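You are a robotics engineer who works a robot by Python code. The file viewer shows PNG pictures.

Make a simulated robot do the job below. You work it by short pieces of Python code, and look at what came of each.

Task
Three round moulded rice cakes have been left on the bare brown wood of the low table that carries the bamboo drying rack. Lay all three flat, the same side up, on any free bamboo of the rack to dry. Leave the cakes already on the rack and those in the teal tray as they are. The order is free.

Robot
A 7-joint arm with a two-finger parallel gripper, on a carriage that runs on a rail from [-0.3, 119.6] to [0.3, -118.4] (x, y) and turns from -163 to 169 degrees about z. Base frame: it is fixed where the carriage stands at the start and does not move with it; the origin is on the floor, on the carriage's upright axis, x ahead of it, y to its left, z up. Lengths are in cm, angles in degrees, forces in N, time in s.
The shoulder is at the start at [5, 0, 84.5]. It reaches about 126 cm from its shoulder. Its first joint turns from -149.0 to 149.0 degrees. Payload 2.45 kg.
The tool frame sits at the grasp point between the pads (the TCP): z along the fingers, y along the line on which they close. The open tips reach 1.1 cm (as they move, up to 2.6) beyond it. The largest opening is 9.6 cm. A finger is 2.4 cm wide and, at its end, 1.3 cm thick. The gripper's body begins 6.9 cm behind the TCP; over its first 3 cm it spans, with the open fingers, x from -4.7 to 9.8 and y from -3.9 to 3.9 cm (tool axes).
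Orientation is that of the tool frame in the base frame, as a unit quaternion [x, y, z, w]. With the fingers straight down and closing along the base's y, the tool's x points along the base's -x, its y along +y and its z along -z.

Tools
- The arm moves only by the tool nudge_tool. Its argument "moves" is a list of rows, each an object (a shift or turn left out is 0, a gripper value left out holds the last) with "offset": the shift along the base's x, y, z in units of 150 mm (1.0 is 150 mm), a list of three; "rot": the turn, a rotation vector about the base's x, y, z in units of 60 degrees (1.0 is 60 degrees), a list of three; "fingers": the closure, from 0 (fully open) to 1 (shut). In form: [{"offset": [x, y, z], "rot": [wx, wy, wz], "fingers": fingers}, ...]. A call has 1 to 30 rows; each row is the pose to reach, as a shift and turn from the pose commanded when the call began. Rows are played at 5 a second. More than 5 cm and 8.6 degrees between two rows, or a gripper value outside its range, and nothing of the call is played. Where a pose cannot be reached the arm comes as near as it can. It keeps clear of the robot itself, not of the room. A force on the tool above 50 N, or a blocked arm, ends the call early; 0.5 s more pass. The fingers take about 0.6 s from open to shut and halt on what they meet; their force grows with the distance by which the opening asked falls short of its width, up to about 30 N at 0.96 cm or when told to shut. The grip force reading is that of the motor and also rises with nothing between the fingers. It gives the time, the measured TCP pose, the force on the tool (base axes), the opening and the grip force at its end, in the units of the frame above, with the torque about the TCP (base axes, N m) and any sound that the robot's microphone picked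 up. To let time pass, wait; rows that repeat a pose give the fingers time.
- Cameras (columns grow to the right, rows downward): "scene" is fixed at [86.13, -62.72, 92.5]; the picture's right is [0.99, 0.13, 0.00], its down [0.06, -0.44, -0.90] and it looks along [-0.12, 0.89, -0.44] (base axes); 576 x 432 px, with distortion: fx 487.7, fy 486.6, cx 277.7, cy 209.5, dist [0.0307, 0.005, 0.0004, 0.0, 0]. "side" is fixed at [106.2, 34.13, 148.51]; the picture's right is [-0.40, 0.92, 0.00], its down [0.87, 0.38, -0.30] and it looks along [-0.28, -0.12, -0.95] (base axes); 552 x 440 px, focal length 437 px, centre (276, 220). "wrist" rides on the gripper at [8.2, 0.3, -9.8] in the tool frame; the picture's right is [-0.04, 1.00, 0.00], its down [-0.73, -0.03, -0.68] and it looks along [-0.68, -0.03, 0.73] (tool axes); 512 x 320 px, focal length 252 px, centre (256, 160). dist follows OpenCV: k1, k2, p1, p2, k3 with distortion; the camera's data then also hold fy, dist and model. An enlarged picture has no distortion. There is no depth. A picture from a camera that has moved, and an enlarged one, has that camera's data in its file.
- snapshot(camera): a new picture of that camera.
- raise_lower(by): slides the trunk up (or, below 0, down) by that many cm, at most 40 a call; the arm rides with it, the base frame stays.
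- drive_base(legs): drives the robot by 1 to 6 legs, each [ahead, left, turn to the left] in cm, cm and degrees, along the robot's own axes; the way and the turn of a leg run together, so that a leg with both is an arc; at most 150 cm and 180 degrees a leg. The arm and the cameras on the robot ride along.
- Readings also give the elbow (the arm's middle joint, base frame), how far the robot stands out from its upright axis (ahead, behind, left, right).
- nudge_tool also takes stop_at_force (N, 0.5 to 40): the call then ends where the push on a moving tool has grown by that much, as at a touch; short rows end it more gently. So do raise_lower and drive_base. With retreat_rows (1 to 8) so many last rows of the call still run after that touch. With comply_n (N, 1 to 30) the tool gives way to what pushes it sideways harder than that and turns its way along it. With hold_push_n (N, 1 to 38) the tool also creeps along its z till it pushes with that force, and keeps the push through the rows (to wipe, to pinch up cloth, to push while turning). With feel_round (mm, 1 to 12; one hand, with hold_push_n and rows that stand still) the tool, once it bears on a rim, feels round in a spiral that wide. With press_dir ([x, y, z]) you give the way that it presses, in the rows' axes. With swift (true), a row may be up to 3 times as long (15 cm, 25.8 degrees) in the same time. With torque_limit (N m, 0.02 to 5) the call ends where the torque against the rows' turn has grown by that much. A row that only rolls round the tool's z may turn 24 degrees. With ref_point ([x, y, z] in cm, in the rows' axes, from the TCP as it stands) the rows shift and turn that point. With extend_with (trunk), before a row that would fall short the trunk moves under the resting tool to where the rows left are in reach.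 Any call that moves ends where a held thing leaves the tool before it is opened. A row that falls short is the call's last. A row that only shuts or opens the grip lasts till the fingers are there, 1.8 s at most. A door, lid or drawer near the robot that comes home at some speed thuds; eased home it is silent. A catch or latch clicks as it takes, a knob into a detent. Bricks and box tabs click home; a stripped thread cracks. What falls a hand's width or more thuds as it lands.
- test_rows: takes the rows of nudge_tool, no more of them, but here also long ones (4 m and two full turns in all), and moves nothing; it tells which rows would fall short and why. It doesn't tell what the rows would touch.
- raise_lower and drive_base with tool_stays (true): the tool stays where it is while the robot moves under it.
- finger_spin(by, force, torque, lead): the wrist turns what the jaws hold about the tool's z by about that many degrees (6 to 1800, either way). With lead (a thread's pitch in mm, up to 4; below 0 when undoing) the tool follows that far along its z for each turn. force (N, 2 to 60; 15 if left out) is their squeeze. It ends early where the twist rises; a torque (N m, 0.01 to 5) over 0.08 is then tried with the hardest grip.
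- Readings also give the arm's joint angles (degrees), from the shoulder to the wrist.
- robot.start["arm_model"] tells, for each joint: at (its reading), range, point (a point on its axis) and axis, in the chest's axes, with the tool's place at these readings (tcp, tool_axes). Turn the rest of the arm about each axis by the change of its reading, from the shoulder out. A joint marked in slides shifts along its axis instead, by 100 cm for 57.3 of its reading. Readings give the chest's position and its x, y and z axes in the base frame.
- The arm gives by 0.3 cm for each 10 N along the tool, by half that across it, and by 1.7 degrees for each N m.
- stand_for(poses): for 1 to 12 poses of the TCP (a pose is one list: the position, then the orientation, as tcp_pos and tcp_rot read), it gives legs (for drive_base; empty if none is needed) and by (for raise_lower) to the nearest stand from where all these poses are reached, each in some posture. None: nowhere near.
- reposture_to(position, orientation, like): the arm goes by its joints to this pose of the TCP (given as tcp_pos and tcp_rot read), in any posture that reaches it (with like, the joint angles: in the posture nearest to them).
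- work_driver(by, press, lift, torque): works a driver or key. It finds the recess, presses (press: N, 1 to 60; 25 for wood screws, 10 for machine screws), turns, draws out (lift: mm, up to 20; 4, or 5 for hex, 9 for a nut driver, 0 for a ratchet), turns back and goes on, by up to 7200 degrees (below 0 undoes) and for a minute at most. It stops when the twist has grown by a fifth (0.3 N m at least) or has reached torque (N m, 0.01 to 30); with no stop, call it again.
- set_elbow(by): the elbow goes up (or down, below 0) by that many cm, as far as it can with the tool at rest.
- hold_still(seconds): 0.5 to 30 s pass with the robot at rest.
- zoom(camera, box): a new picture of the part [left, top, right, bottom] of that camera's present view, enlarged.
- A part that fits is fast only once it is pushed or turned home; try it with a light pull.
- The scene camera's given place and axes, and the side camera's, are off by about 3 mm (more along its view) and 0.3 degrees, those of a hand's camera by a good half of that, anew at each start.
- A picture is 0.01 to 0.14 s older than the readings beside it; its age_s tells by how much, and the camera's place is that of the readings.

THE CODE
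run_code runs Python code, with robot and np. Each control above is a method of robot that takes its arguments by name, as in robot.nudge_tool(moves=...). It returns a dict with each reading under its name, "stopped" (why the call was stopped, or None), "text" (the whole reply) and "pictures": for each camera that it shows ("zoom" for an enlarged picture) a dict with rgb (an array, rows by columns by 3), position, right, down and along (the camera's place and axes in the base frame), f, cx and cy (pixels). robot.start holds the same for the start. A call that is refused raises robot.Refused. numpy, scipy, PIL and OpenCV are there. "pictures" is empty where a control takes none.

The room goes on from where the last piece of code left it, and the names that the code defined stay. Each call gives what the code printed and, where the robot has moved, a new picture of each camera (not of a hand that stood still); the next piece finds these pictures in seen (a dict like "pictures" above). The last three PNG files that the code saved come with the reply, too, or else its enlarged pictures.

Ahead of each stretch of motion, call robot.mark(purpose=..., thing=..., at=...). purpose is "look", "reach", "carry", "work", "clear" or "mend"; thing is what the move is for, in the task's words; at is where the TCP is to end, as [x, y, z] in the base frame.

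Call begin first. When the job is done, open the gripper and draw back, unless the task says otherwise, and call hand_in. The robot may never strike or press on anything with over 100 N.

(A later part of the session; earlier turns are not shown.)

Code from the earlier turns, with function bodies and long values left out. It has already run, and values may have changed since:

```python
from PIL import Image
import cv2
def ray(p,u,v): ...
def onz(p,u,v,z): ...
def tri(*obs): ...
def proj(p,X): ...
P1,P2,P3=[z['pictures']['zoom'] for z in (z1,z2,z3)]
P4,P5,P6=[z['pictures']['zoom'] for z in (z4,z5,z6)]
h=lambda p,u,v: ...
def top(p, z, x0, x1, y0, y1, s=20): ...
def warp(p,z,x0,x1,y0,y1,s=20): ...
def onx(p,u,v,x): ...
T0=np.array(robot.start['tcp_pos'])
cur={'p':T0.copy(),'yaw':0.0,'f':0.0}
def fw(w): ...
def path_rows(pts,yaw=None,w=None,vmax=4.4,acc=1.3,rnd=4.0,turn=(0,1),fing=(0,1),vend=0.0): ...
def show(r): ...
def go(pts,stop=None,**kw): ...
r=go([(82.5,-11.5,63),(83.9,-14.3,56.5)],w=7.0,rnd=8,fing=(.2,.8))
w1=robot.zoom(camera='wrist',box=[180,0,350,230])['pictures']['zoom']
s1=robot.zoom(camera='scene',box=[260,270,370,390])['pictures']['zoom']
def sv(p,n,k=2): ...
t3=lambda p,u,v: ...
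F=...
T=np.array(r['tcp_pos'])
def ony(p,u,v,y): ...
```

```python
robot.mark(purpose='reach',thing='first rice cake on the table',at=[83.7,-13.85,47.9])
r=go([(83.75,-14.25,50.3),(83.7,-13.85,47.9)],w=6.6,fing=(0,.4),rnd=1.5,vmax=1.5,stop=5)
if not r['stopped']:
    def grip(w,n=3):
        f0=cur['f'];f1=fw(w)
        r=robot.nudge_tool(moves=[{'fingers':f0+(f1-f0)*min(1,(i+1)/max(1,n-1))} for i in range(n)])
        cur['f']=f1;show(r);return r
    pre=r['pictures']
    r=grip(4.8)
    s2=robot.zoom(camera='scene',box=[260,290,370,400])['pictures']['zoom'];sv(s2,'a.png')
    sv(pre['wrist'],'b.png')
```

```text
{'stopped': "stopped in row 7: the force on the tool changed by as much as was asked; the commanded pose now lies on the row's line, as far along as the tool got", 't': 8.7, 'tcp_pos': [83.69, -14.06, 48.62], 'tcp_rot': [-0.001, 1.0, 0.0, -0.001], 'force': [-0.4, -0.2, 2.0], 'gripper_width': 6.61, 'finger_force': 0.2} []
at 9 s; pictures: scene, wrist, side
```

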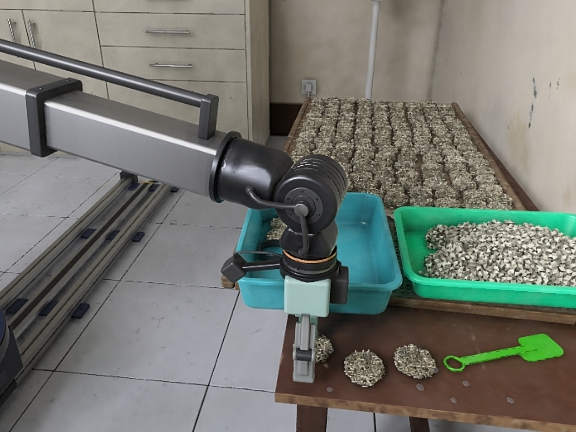

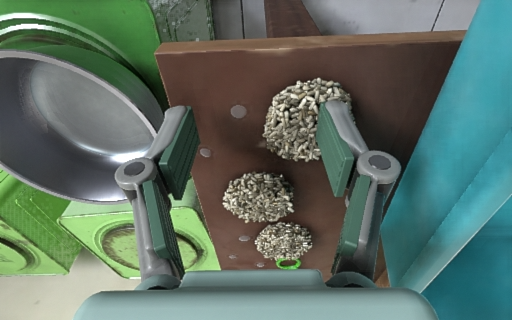

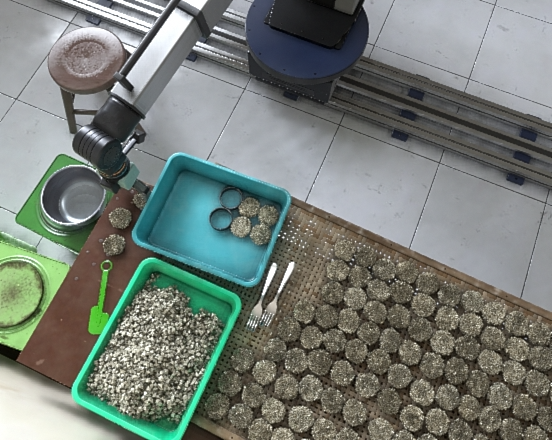

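```python
print(r['text'])
w2=robot.zoom(camera='wrist',box=[150,40,400,230])['pictures']['zoom']
s2=robot.zoom(camera='scene',box=[270,310,366,400])['pictures']['zoom']
d2=robot.zoom(camera='side',box=[95,160,175,240])['pictures']['zoom']
sv(w2,'a.png',3);sv(s2,'b.png');sv(d2,'c.png')
```

```text
t: 8.7
tcp_pos: [83.69, -14.06, 48.62]
tcp_rot: [-0.001, 1.0, 0.0, -0.001]
force: [-0.4, -0.2, 2.0]
moment: [0.08, -0.04, -0.02]
gripper_width: 6.61
finger_force: 0.2
joint angles: [10.1, 79.8, 8.9, 11.2, 0.0, -80.0, -10.3]
elbow: [74.1, -12.4, 71.8]
joints allow a turn about the tool's z of: [180.0, -160.0]
trunk travel left (down, up): [-35.0, 36.0]
robot x, y, heading: [-0.15, 0.16, 0.1]
stands out: [88.3, 26.7, 140.6, 139.4]
chest position: [0.06, -0.07, 84.44]
chest axes: [[1.0, -0.0001, 0.0002], [0.0001, 1.0, 0.0], [-0.0002, 0.0, 1.0]]
stopped in row 7: the force on the tool changed by as much as was asked; the commanded pose now lies on the row's line, as far along as the tool got
at 9 s; pictures: a.png, b.png, c.png
```

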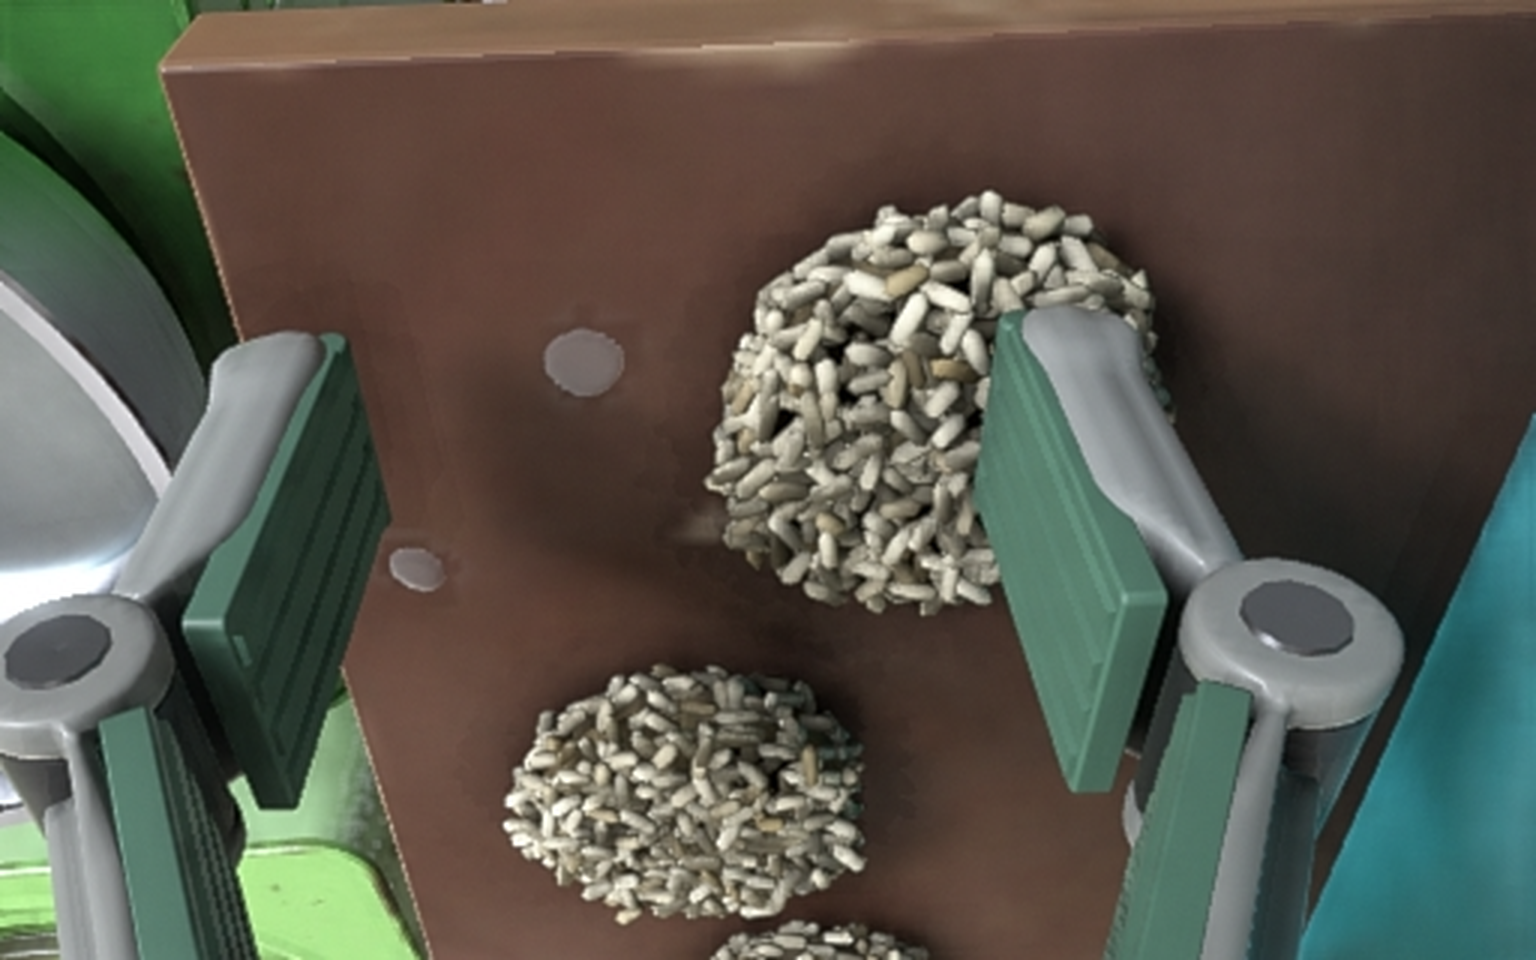

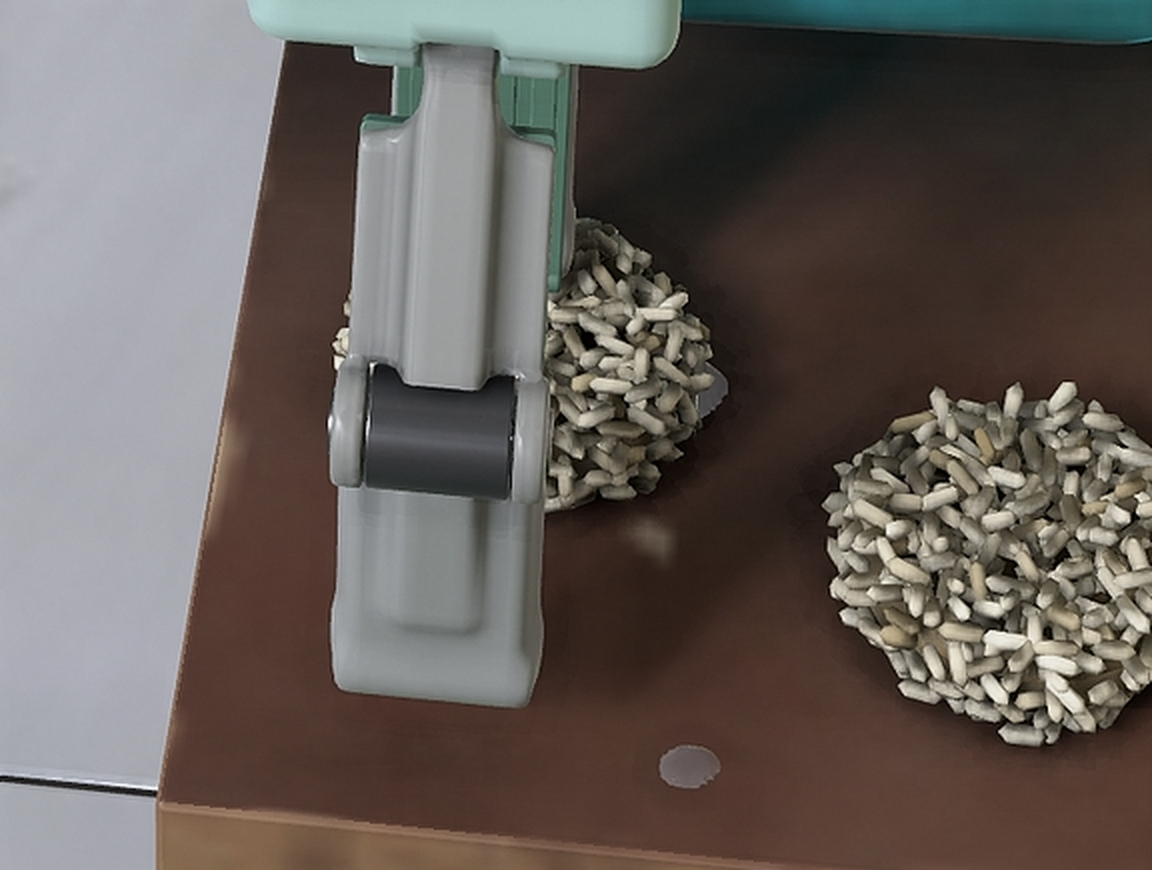

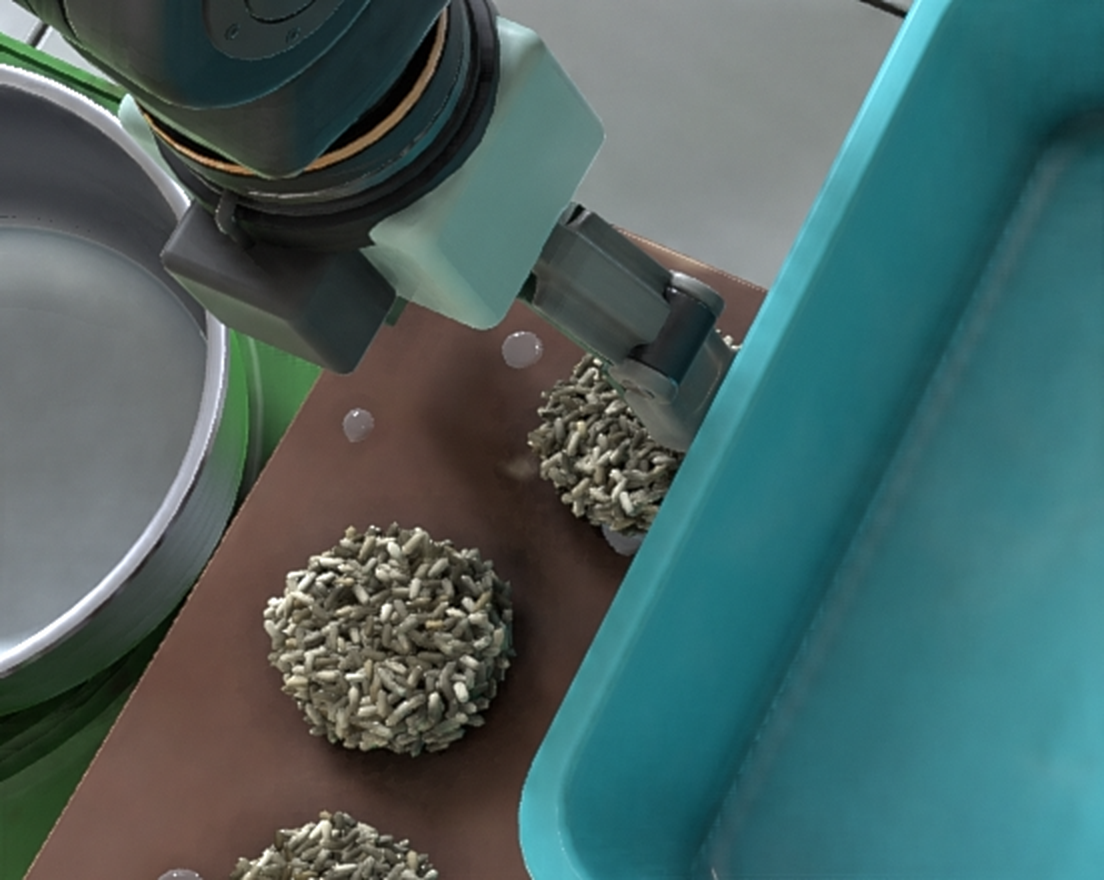

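```python
print('drop',tri(t3(w1,590,391),t3(w2,417,569)),tri(t3(w2,417,569),h(s2,689,766)))
print('corner',tri(t3(w1,464,46),t3(w2,163,70)),tri(t3(w2,163,70),h(s2,158,802)))
print('c2',tri(t3(w1,757,556),t3(w2,686,792)))
def mask_fit(p,c,z,R=3.4,s=30):
    im=warp(p,z,c[0]-R,c[0]+R,c[1]-R,c[1]+R,s)
    return im
def circ(im,x0,y0,s,c,r,col=(255,0,255)):
    cv2.circle(im,(int((c[1]-y0)*s),int((c[0]-x0)*s)),int(r*s),col,1,cv2.LINE_AA)
ims=[]
for p in (w1,w2,s2,d2):
    im=top(p,45.95,78,102,-20,-6,28)
    for c in [(83.6,-11.5),(90.85,-13.9),(97.45,-11.8)]: circ(im,78,-20,28,c,2.65)
    ims.append(im)
Image.fromarray(np.hstack(ims)).save('a.png')
T=np.array(r['tcp_pos'])
print('scene tip',ony(*h(s2,432,700),T[1]-4.4)-T,'knuckle',ony(*h(s2,440,432),T[1]-4.6)-T)
print('far tip', ony(*h(s2,556,291),T[1]+3.3)-T)
```

```text
drop (array([ 86.21, -17.46,  45.89]), [0.04, 0.04]) (array([ 86.64, -17.64,  45.4 ]), [0.02, 0.02])
corner (array([ 79.64, -18.7 ,  46.24]), [0.04, 0.04]) (array([ 79.95, -19.08,  45.35]), [0.03, 0.03])
c2 (array([ 90.3 , -14.03,  46.4 ]), [0.06, 0.06])
scene tip [-0.30531911 -4.4        -1.66108313] knuckle [-0.29734369 -4.6         2.94994627]
far tip [ 0.77665876  3.3        -1.60851439]
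at 9 s; pictures: a.png
```

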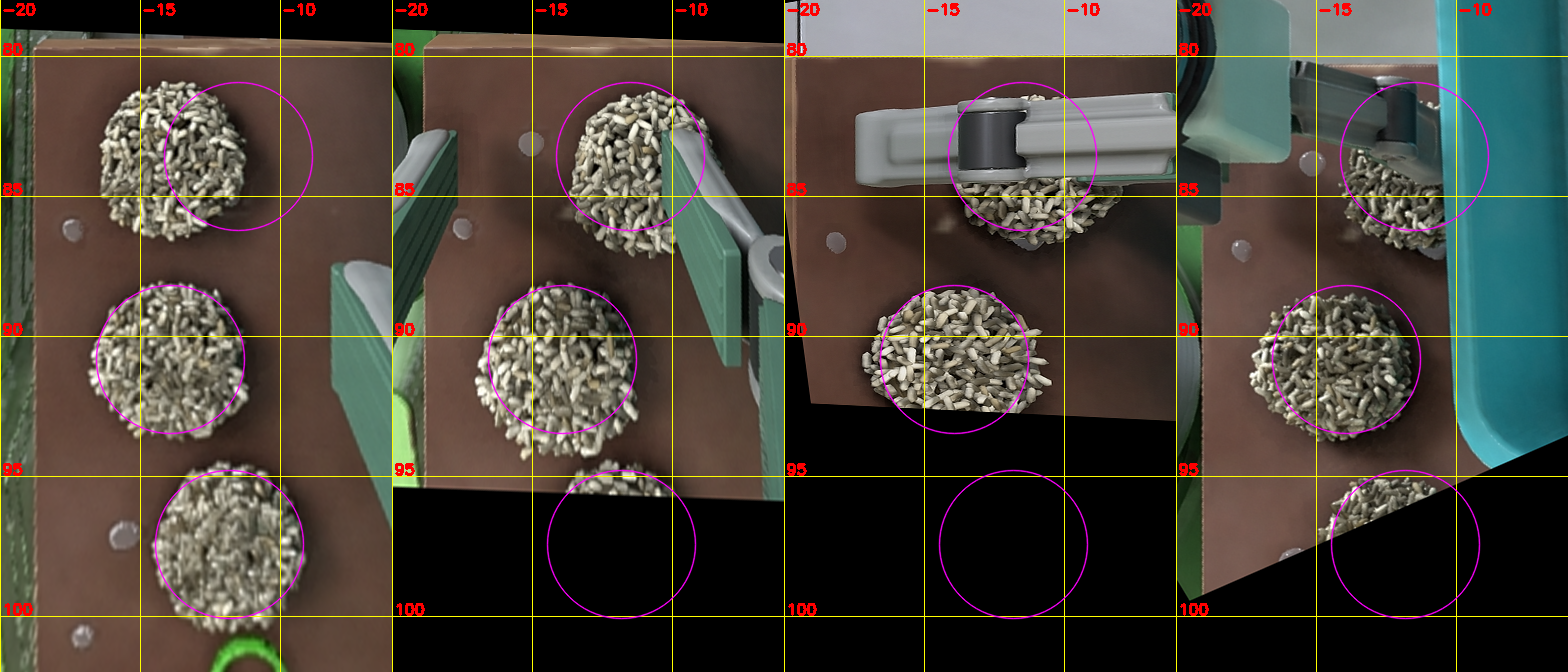

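```python
robot.mark(purpose='mend',thing='middle rice cake on the table',at=[91.0,-14.2,49.9])
r=go([(83.7,-14.2,50.5),(90.0,-14.2,50.5),(91.0,-14.2,49.9)],w=7.2,fing=(.3,.9),rnd=1.5,vmax=2.5,acc=1.0)
def check(cs,z=46.1,box=(78,104,-20,-4),name='a.png',cams=('wrist','scene')):
    ims=[]
    for cam in cams:
        p0=robot.snapshot(camera=cam)['pictures'][cam]
        uv=np.array([proj(p0,(x,y,z)) for x in box[:2] for y in box[2:]])
        H,Wd=p0['rgb'].shape[:2]
        b=[max(0,int(uv[:,0].min())),max(0,int(uv[:,1].min())),min(Wd,int(uv[:,0].max())),min(H,int(uv[:,1].max()))]
        try: p=robot.zoom(camera=cam,box=b)['pictures']['zoom']
        except Exception as e: p=p0
        im=top(p,z,*box,30)
        for c in cs: circ(im,box[0],box[2],30,c,2.65)
        ims.append(im)
    Image.fromarray(np.hstack(ims)).save(name)
check([(84.1,-11.1),(91,-14.1),(97.5,-11.9)])
```

```text
{'stopped': None, 't': 10.8, 'tcp_pos': [91.0, -14.2, 49.7], 'tcp_rot': [-0.001, 1.0, -0.001, 0.001], 'force': [0.8, 0.1, -0.2], 'gripper_width': 7.19, 'finger_force': 0.2} []
at 11 s; pictures: scene, wrist, side, a.png
```

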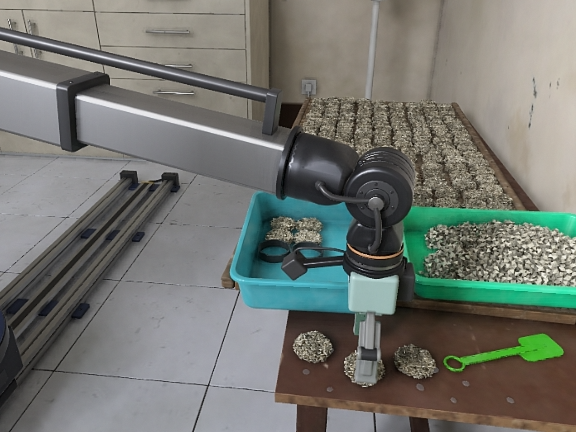

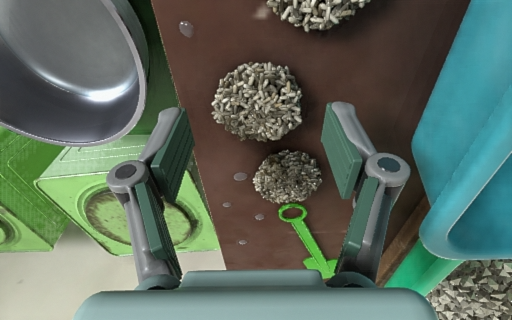

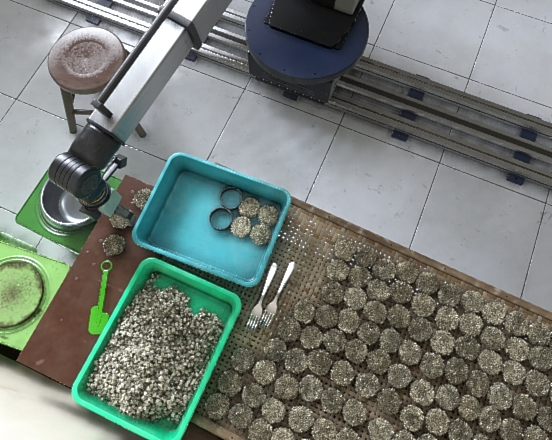

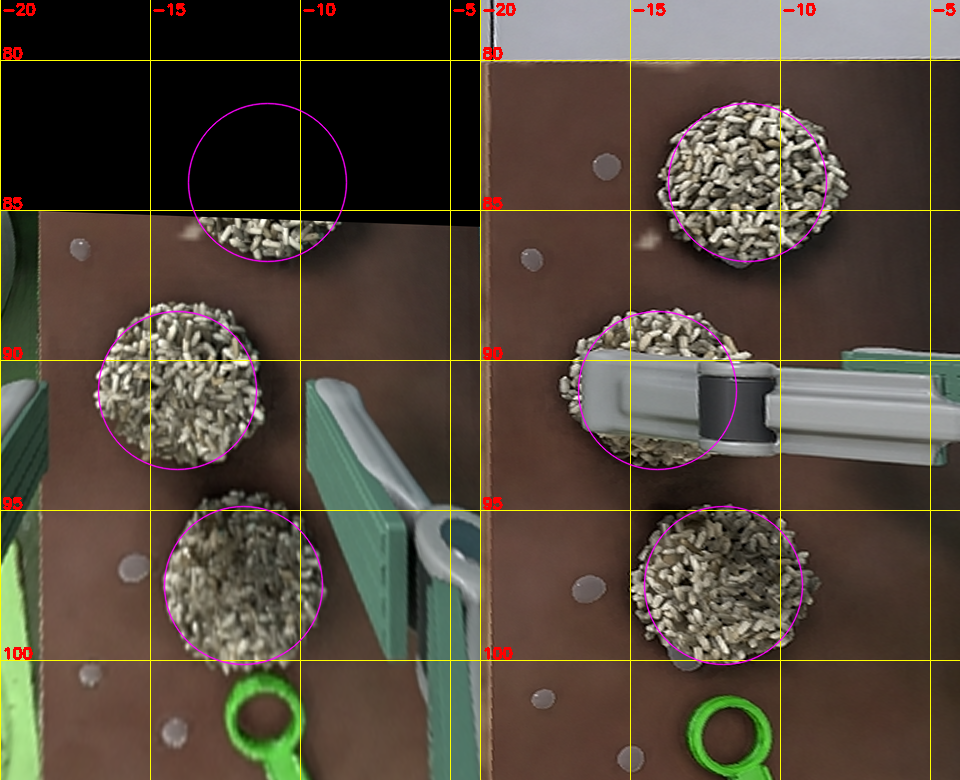

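```python
def grip(w,n=3):
    f0=cur['f'];f1=fw(w)
    r=robot.nudge_tool(moves=[{'fingers':f0+(f1-f0)*min(1,(i+1)/max(1,n-1))} for i in range(n)])
    cur['f']=f1;show(r);return r
robot.mark(purpose='reach',thing='middle rice cake on the table',at=[91.0,-14.15,47.85])
r=go([(91.0,-14.15,47.85)],vmax=1,acc=.6,stop=4)
if not r['stopped']:
    pre=r['pictures']
    r=grip(4.9)
w3=robot.zoom(camera='wrist',box=[150,60,380,230])['pictures']['zoom']
s3=robot.zoom(camera='scene',box=[325,325,415,405])['pictures']['zoom']
sv(w3,'a.png');sv(s3,'b.png')
```

```text
{'stopped': None, 't': 12.2, 'tcp_pos': [91.0, -13.91, 47.53], 'tcp_rot': [-0.001, 1.0, 0.0, 0.001], 'force': [0.3, -0.5, 0.3], 'gripper_width': 7.19, 'finger_force': 0.0} []
{'stopped': None, 't': 13.2, 'tcp_pos': [91.0, -13.96, 47.66], 'tcp_rot': [-0.001, 1.0, 0.0, 0.001], 'force': [-0.2, -0.5, 0.6], 'gripper_width': 5.23, 'finger_force': 6.7} []
at 13 s; pictures: scene, wrist, side, a.png, b.png
```

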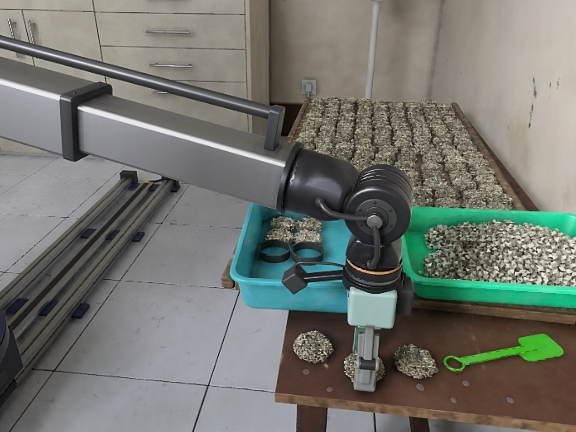

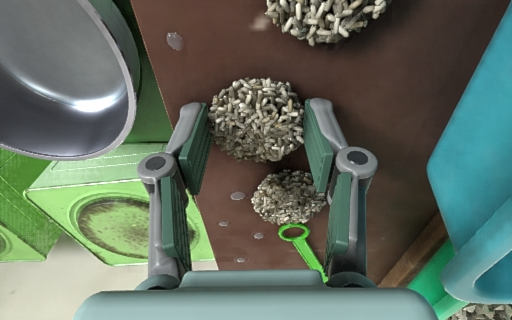

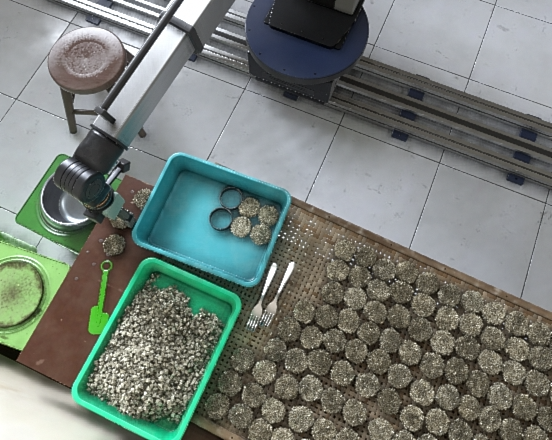

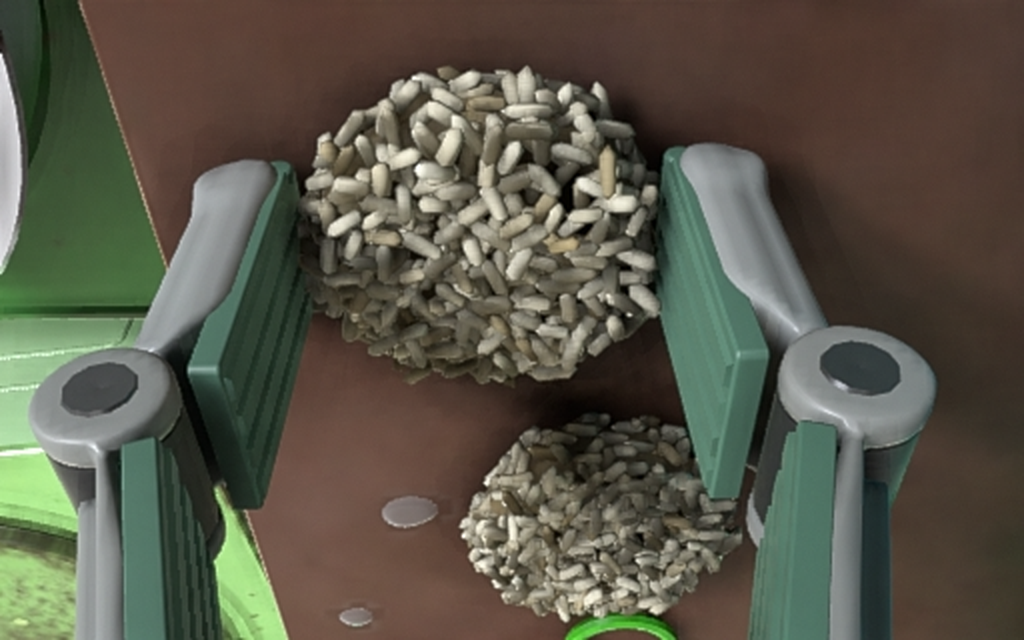

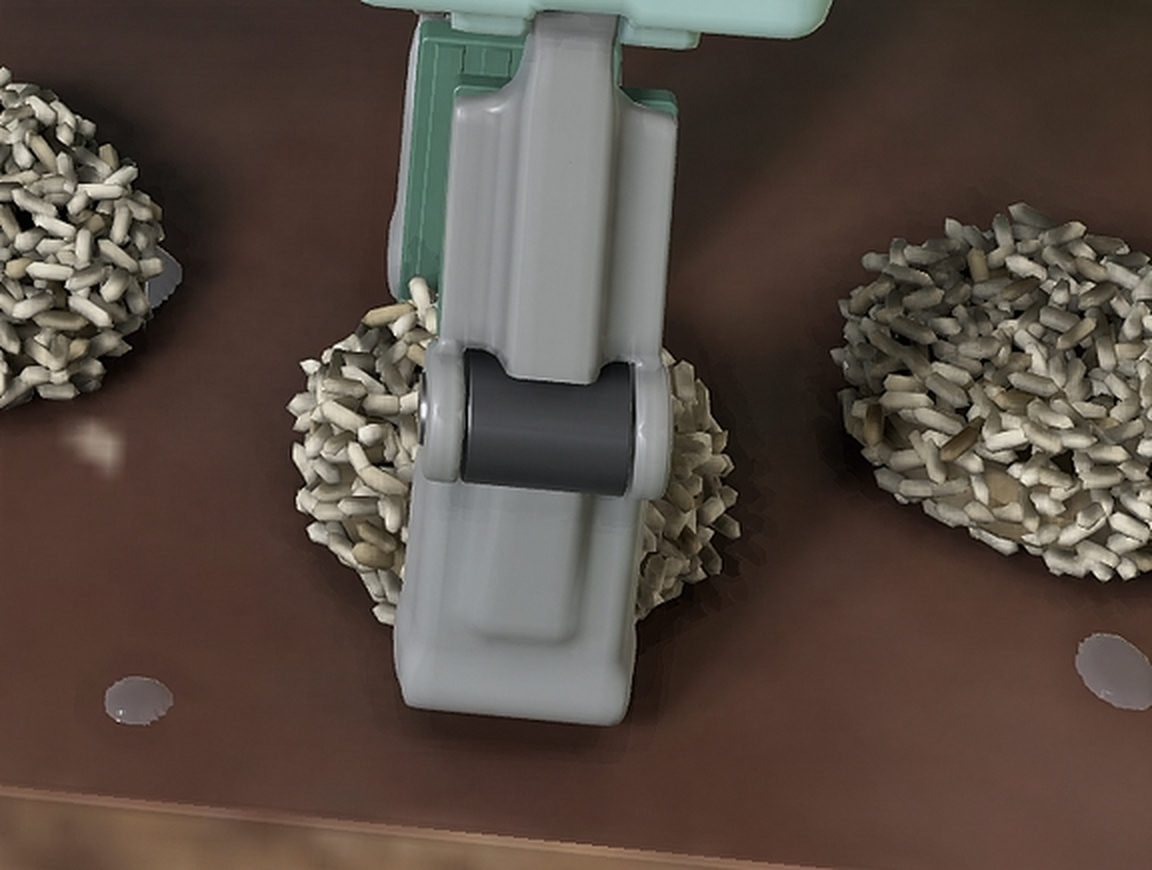

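```python
cur['p']=np.array(r['tcp_pos'])
N=np.array([(76.7,39.7),(82.0,39.9),(87.3,40.7),(93.9,36.4),(92.9,41.8),(98.7,34.6)])
def seg(a,b,n=30): return np.linspace(a,b,n)
forks=np.vstack([np.c_[seg((85.1,29.65),(88.5,29.65)),np.full(30,.75)],np.c_[seg((88.5,29.65),(94,29.5)),np.linspace(.7,.3,30)],np.c_[seg((87,26.1),(94,26.3)),np.full(30,.75)]])
def fing(c,th,r0=2.6,r1=4.45,hw=1.25):
    e=np.array([np.cos(th),np.sin(th)]);n=np.array([-e[1],e[0]])
    return np.array([c+s*e*a+n*b for s in(1,-1) for a in (r0,(r0+r1)/2,r1) for b in(-hw,0,hw)])
def clr(c,th,prev):
    O=np.vstack([np.c_[N,np.full(len(N),2.7)],forks]+[[[p[0],p[1],2.7]] for p in prev])
    Fp=fing(c,th);K=fing(c,th,3,5.2,1.4)
    return [(np.linalg.norm(O[:,:2]-c,axis=1)-O[:,2]-2.7).min(),(np.linalg.norm(O[None,:,:2]-Fp[:,None],axis=2)-O[None,:,2]).min(),c[0]-2.7-71.9,Fp[:,0].min()-71.9,min(K[:,1].min(),c[1]-2.7)-24.3-.4]
from scipy.optimize import differential_evolution
def obj(v):
    v=v.reshape(3,3);m=[]
    for i in range(3): m+=clr(v[i,:2],v[i,2],v[:i,:2])
    return -min(m)
for sd in range(3):
    o=differential_evolution(obj,[(74,90),(26,37),(0,np.pi)]*3,seed=sd,maxiter=220,popsize=12,tol=1e-3,polish=False)
    v=o.x.reshape(3,3).copy();v[:,2]=np.degrees(v[:,2]);print(round(-o.fun,2),v.round(1).tolist())
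a=top(P5,47.5,68,100,20,46,24);b=top(P6,47.5,68,100,20,46,24)
for im in(a,b):
    for c in N: circ(im,68,20,24,c,2.7)
    for f in forks[::4]: circ(im,68,20,24,f[:2],f[2])
Image.fromarray(np.hstack([a,b])).save('a.png')
```

```text
0.74 [[85.9, 34.4, 25.7], [80.2, 28.2, 164.6], [75.3, 31.9, 84.4]]
0.82 [[87.4, 33.9, 156.1], [81.5, 32.0, 82.0], [75.4, 30.7, 89.9]]
0.71 [[75.3, 32.1, 110.1], [80.9, 29.8, 38.6], [87.8, 34.0, 155.2]]
at 13 s; pictures: a.png
```

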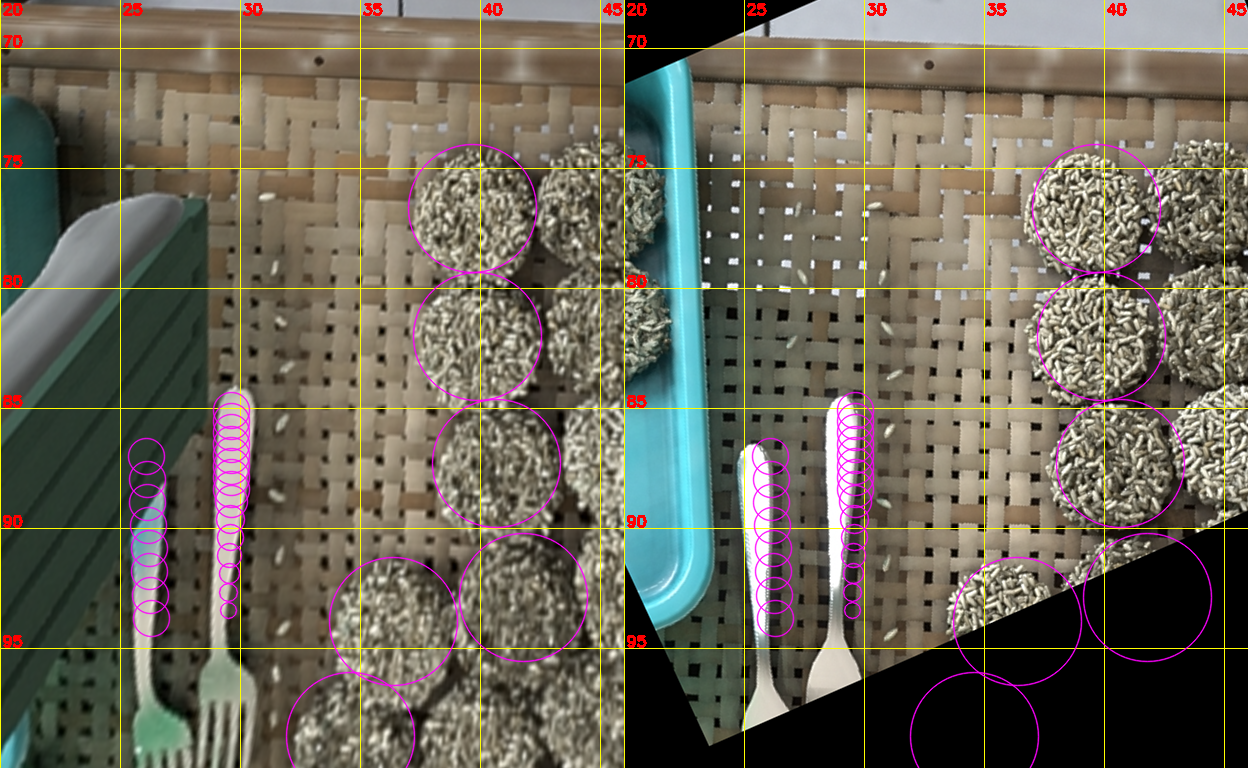

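```python
robot.mark(purpose='carry',thing='middle rice cake',at=[87.4,34.0,49.1])
r=go([(91,-14.3,60),(87.4,34,60),(87.4,34,51.6)],yaw=66,rnd=5.5,vmax=4.2,acc=1.1,turn=(.2,.85))
check([(87.4,34.0)]+[tuple(n) for n in N],z=47.4,box=(76,100,24,44),cams=('wrist','side'))
```

```text
{'stopped': None, 't': 17.6, 'tcp_pos': [87.54, 34.05, 51.6], 'tcp_rot': [-0.544, 0.839, -0.001, -0.001], 'force': [0.0, 0.2, 0.0], 'gripper_width': 5.23, 'finger_force': 7.1} []
at 18 s; pictures: scene, wrist, side, a.png
```

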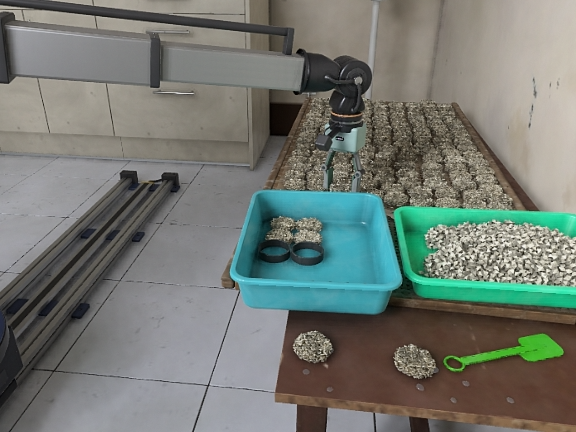

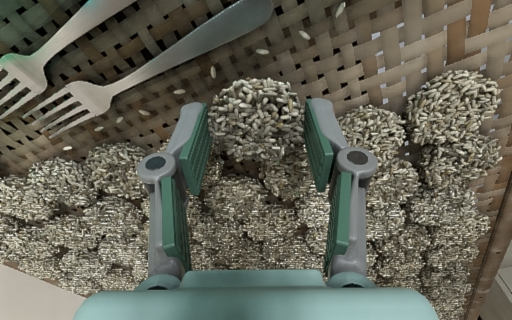

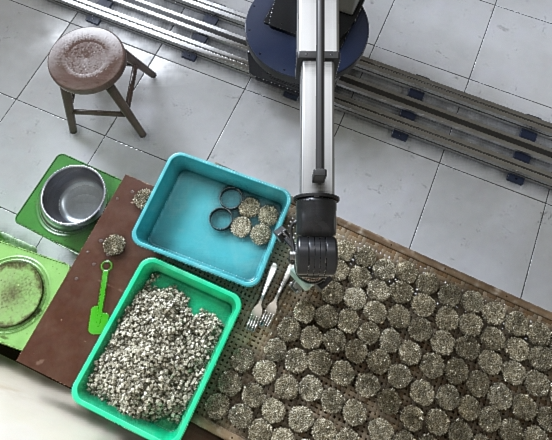

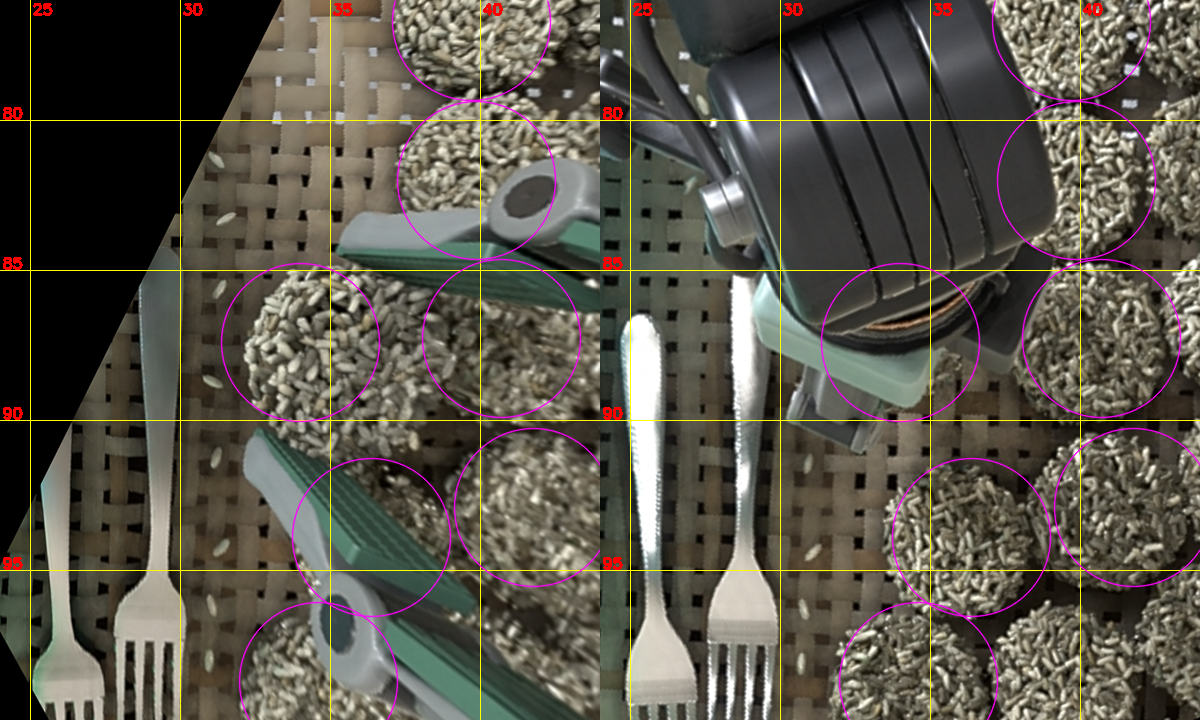

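```python
Wn=robot.snapshot(camera='wrist')['pictures']['wrist']
for a,b in [((262,52),(413,343)),((304,34),(407,309)),((213,72),(421,384))]:
    print(tri((Wn,*a),h(P5,*b)))
robot.mark(purpose='carry',thing='middle rice cake',at=[87.4,34.0,49.1])
r=go([(87.4,34.0,48.7)],vmax=.45,acc=.6,stop=2.5)
print(r['text'])
```

```text
(array([85.79, 31.52, 47.16]), [0.14, 0.14])
(array([83.4 , 31.71, 47.2 ]), [0.2, 0.2])
(array([88.9 , 31.26, 47.07]), [0.1, 0.1])
{'stopped': "stopped in row 8: the force on the tool changed by as much as was asked; the commanded pose now lies on the row's line, as far along as the tool got", 't': 19.6, 'tcp_pos': [87.45, 33.88, 49.53], 'tcp_rot': [-0.544, 0.839, -0.001, -0.001], 'force': [-0.4, -0.1, 0.7], 'gripper_width': 5.21, 'finger_force': 6.8} []
t: 19.6
tcp_pos: [87.45, 33.88, 49.53]
tcp_rot: [-0.544, 0.839, -0.001, -0.001]
force: [-0.4, -0.1, 0.7]
moment: [0.03, -0.03, 0.02]
gripper_width: 5.21
finger_force: 6.8
joint angles: [-22.4, 81.5, 11.7, 13.6, 0.0, -81.6, -43.5]
elbow: [78.43, 30.34, 72.59]
joints allow a turn about the tool's z of: [210.0, -120.0]
trunk travel left (down, up): [-35.0, 36.0]
robot x, y, heading: [-0.15, 0.16, 0.1]
stands out: [92.3, 26.7, 140.6, 139.4]
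chest position: [0.07, -0.07, 84.43]
chest axes: [[1.0, 0.0, 0.0], [0.0, 1.0, 0.0], [0.0, 0.0, 1.0]]
stopped in row 8: the force on the tool changed by as much as was asked; the commanded pose now lies on the row's line, as far along as the tool got
at 20 s; pictures: scene, wrist, side
```

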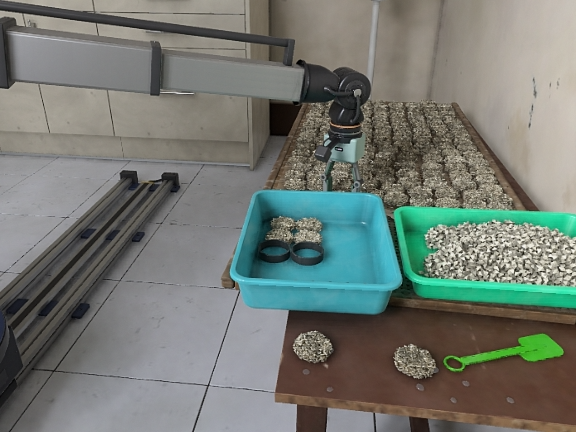

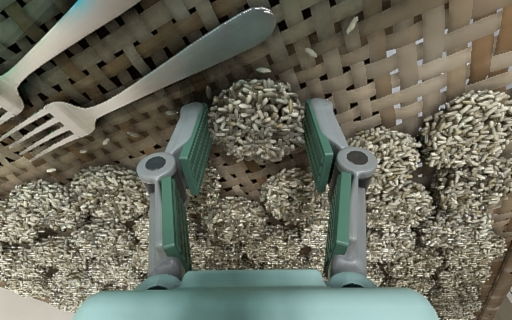

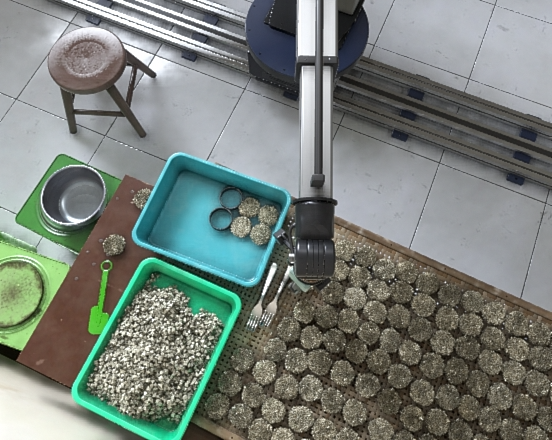

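```python
robot.mark(purpose='clear',thing='middle rice cake',at=[87.45,33.9,55])
r=grip(6.3,n=2)
if r['gripper_width']>6.0:
    robot.mark(purpose='reach',thing='far rice cake on the table',at=[97.6,-12.0,50.2])
    r=go([(87.45,33.9,59.5),(97.6,-12.0,59.5),(97.6,-12.0,50.2)],yaw=-10,w=7.0,rnd=5,vmax=4.4,acc=1.2,turn=(.18,.78),fing=(.25,.6))
    check([(84.1,-11.1),(97.5,-11.9)])
    sv(robot.zoom(camera='side',box=[260,210,370,320])['pictures']['zoom'],'b.png')
```

```text
{'stopped': None, 't': 20.6, 'tcp_pos': [87.45, 33.88, 49.54], 'tcp_rot': [-0.544, 0.839, -0.001, -0.001], 'force': [-0.6, -0.4, 0.7], 'gripper_width': 6.32, 'finger_force': 0.1} []
{'stopped': None, 't': 24.8, 'tcp_pos': [97.46, -11.83, 50.14], 'tcp_rot': [0.087, 0.996, -0.001, 0.001], 'force': [0.0, 0.0, -0.2], 'gripper_width': 6.97, 'finger_force': 0.0} []
at 25 s; pictures: scene, wrist, side, a.png, b.png
```

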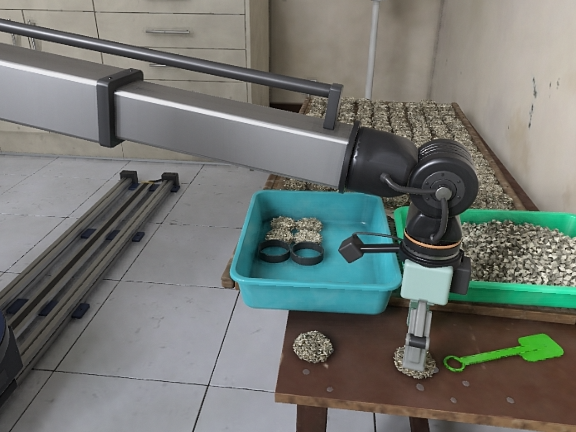

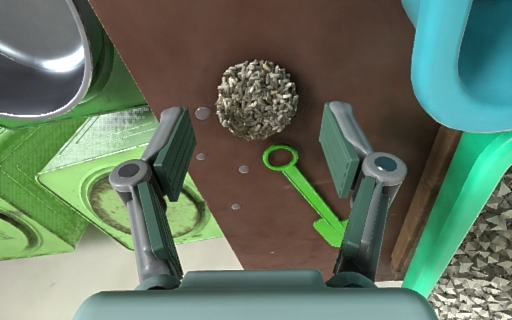

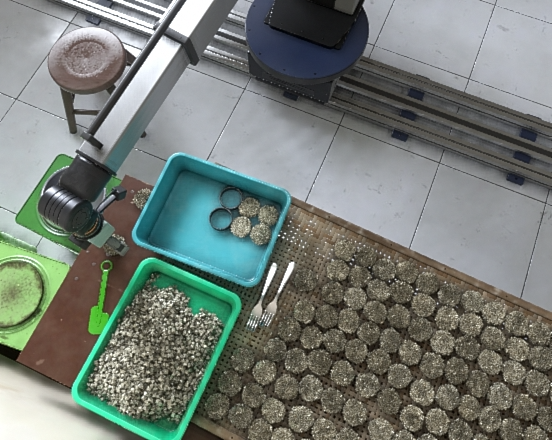

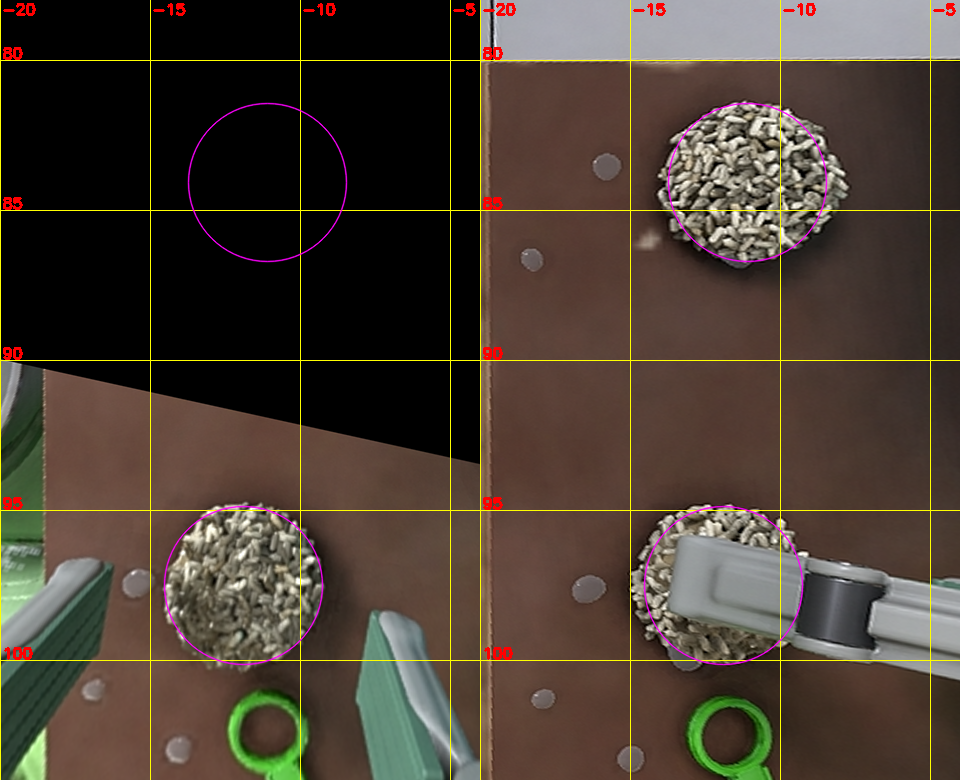

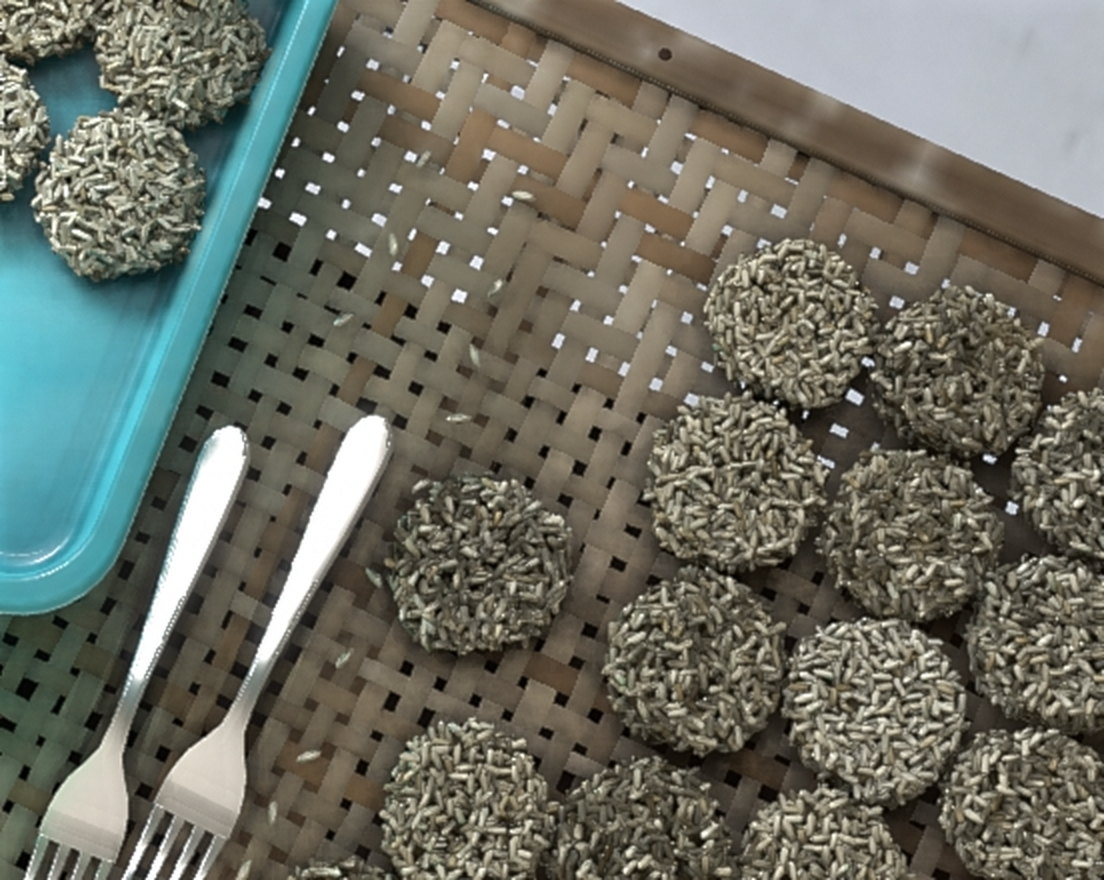

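```python
robot.mark(purpose='reach',thing='far rice cake on the table',at=[97.6,-11.95,47.7])
r=go([(97.65,-12.05,47.75)],vmax=1,acc=.6,stop=4)
if not r['stopped']:
    r=grip(4.75)
sv(robot.zoom(camera='wrist',box=[150,60,380,230])['pictures']['zoom'],'a.png')
```

```text
{'stopped': None, 't': 26.3, 'tcp_pos': [97.55, -12.11, 47.76], 'tcp_rot': [0.087, 0.996, 0.0, 0.001], 'force': [-0.3, -0.1, 0.7], 'gripper_width': 6.97, 'finger_force': 0.0} []
{'stopped': None, 't': 27.7, 'tcp_pos': [97.55, -12.11, 47.77], 'tcp_rot': [0.087, 0.996, -0.001, 0.001], 'force': [-0.4, -0.1, 0.6], 'gripper_width': 4.93, 'finger_force': 2.7} []
at 28 s; pictures: scene, wrist, side, a.png
```

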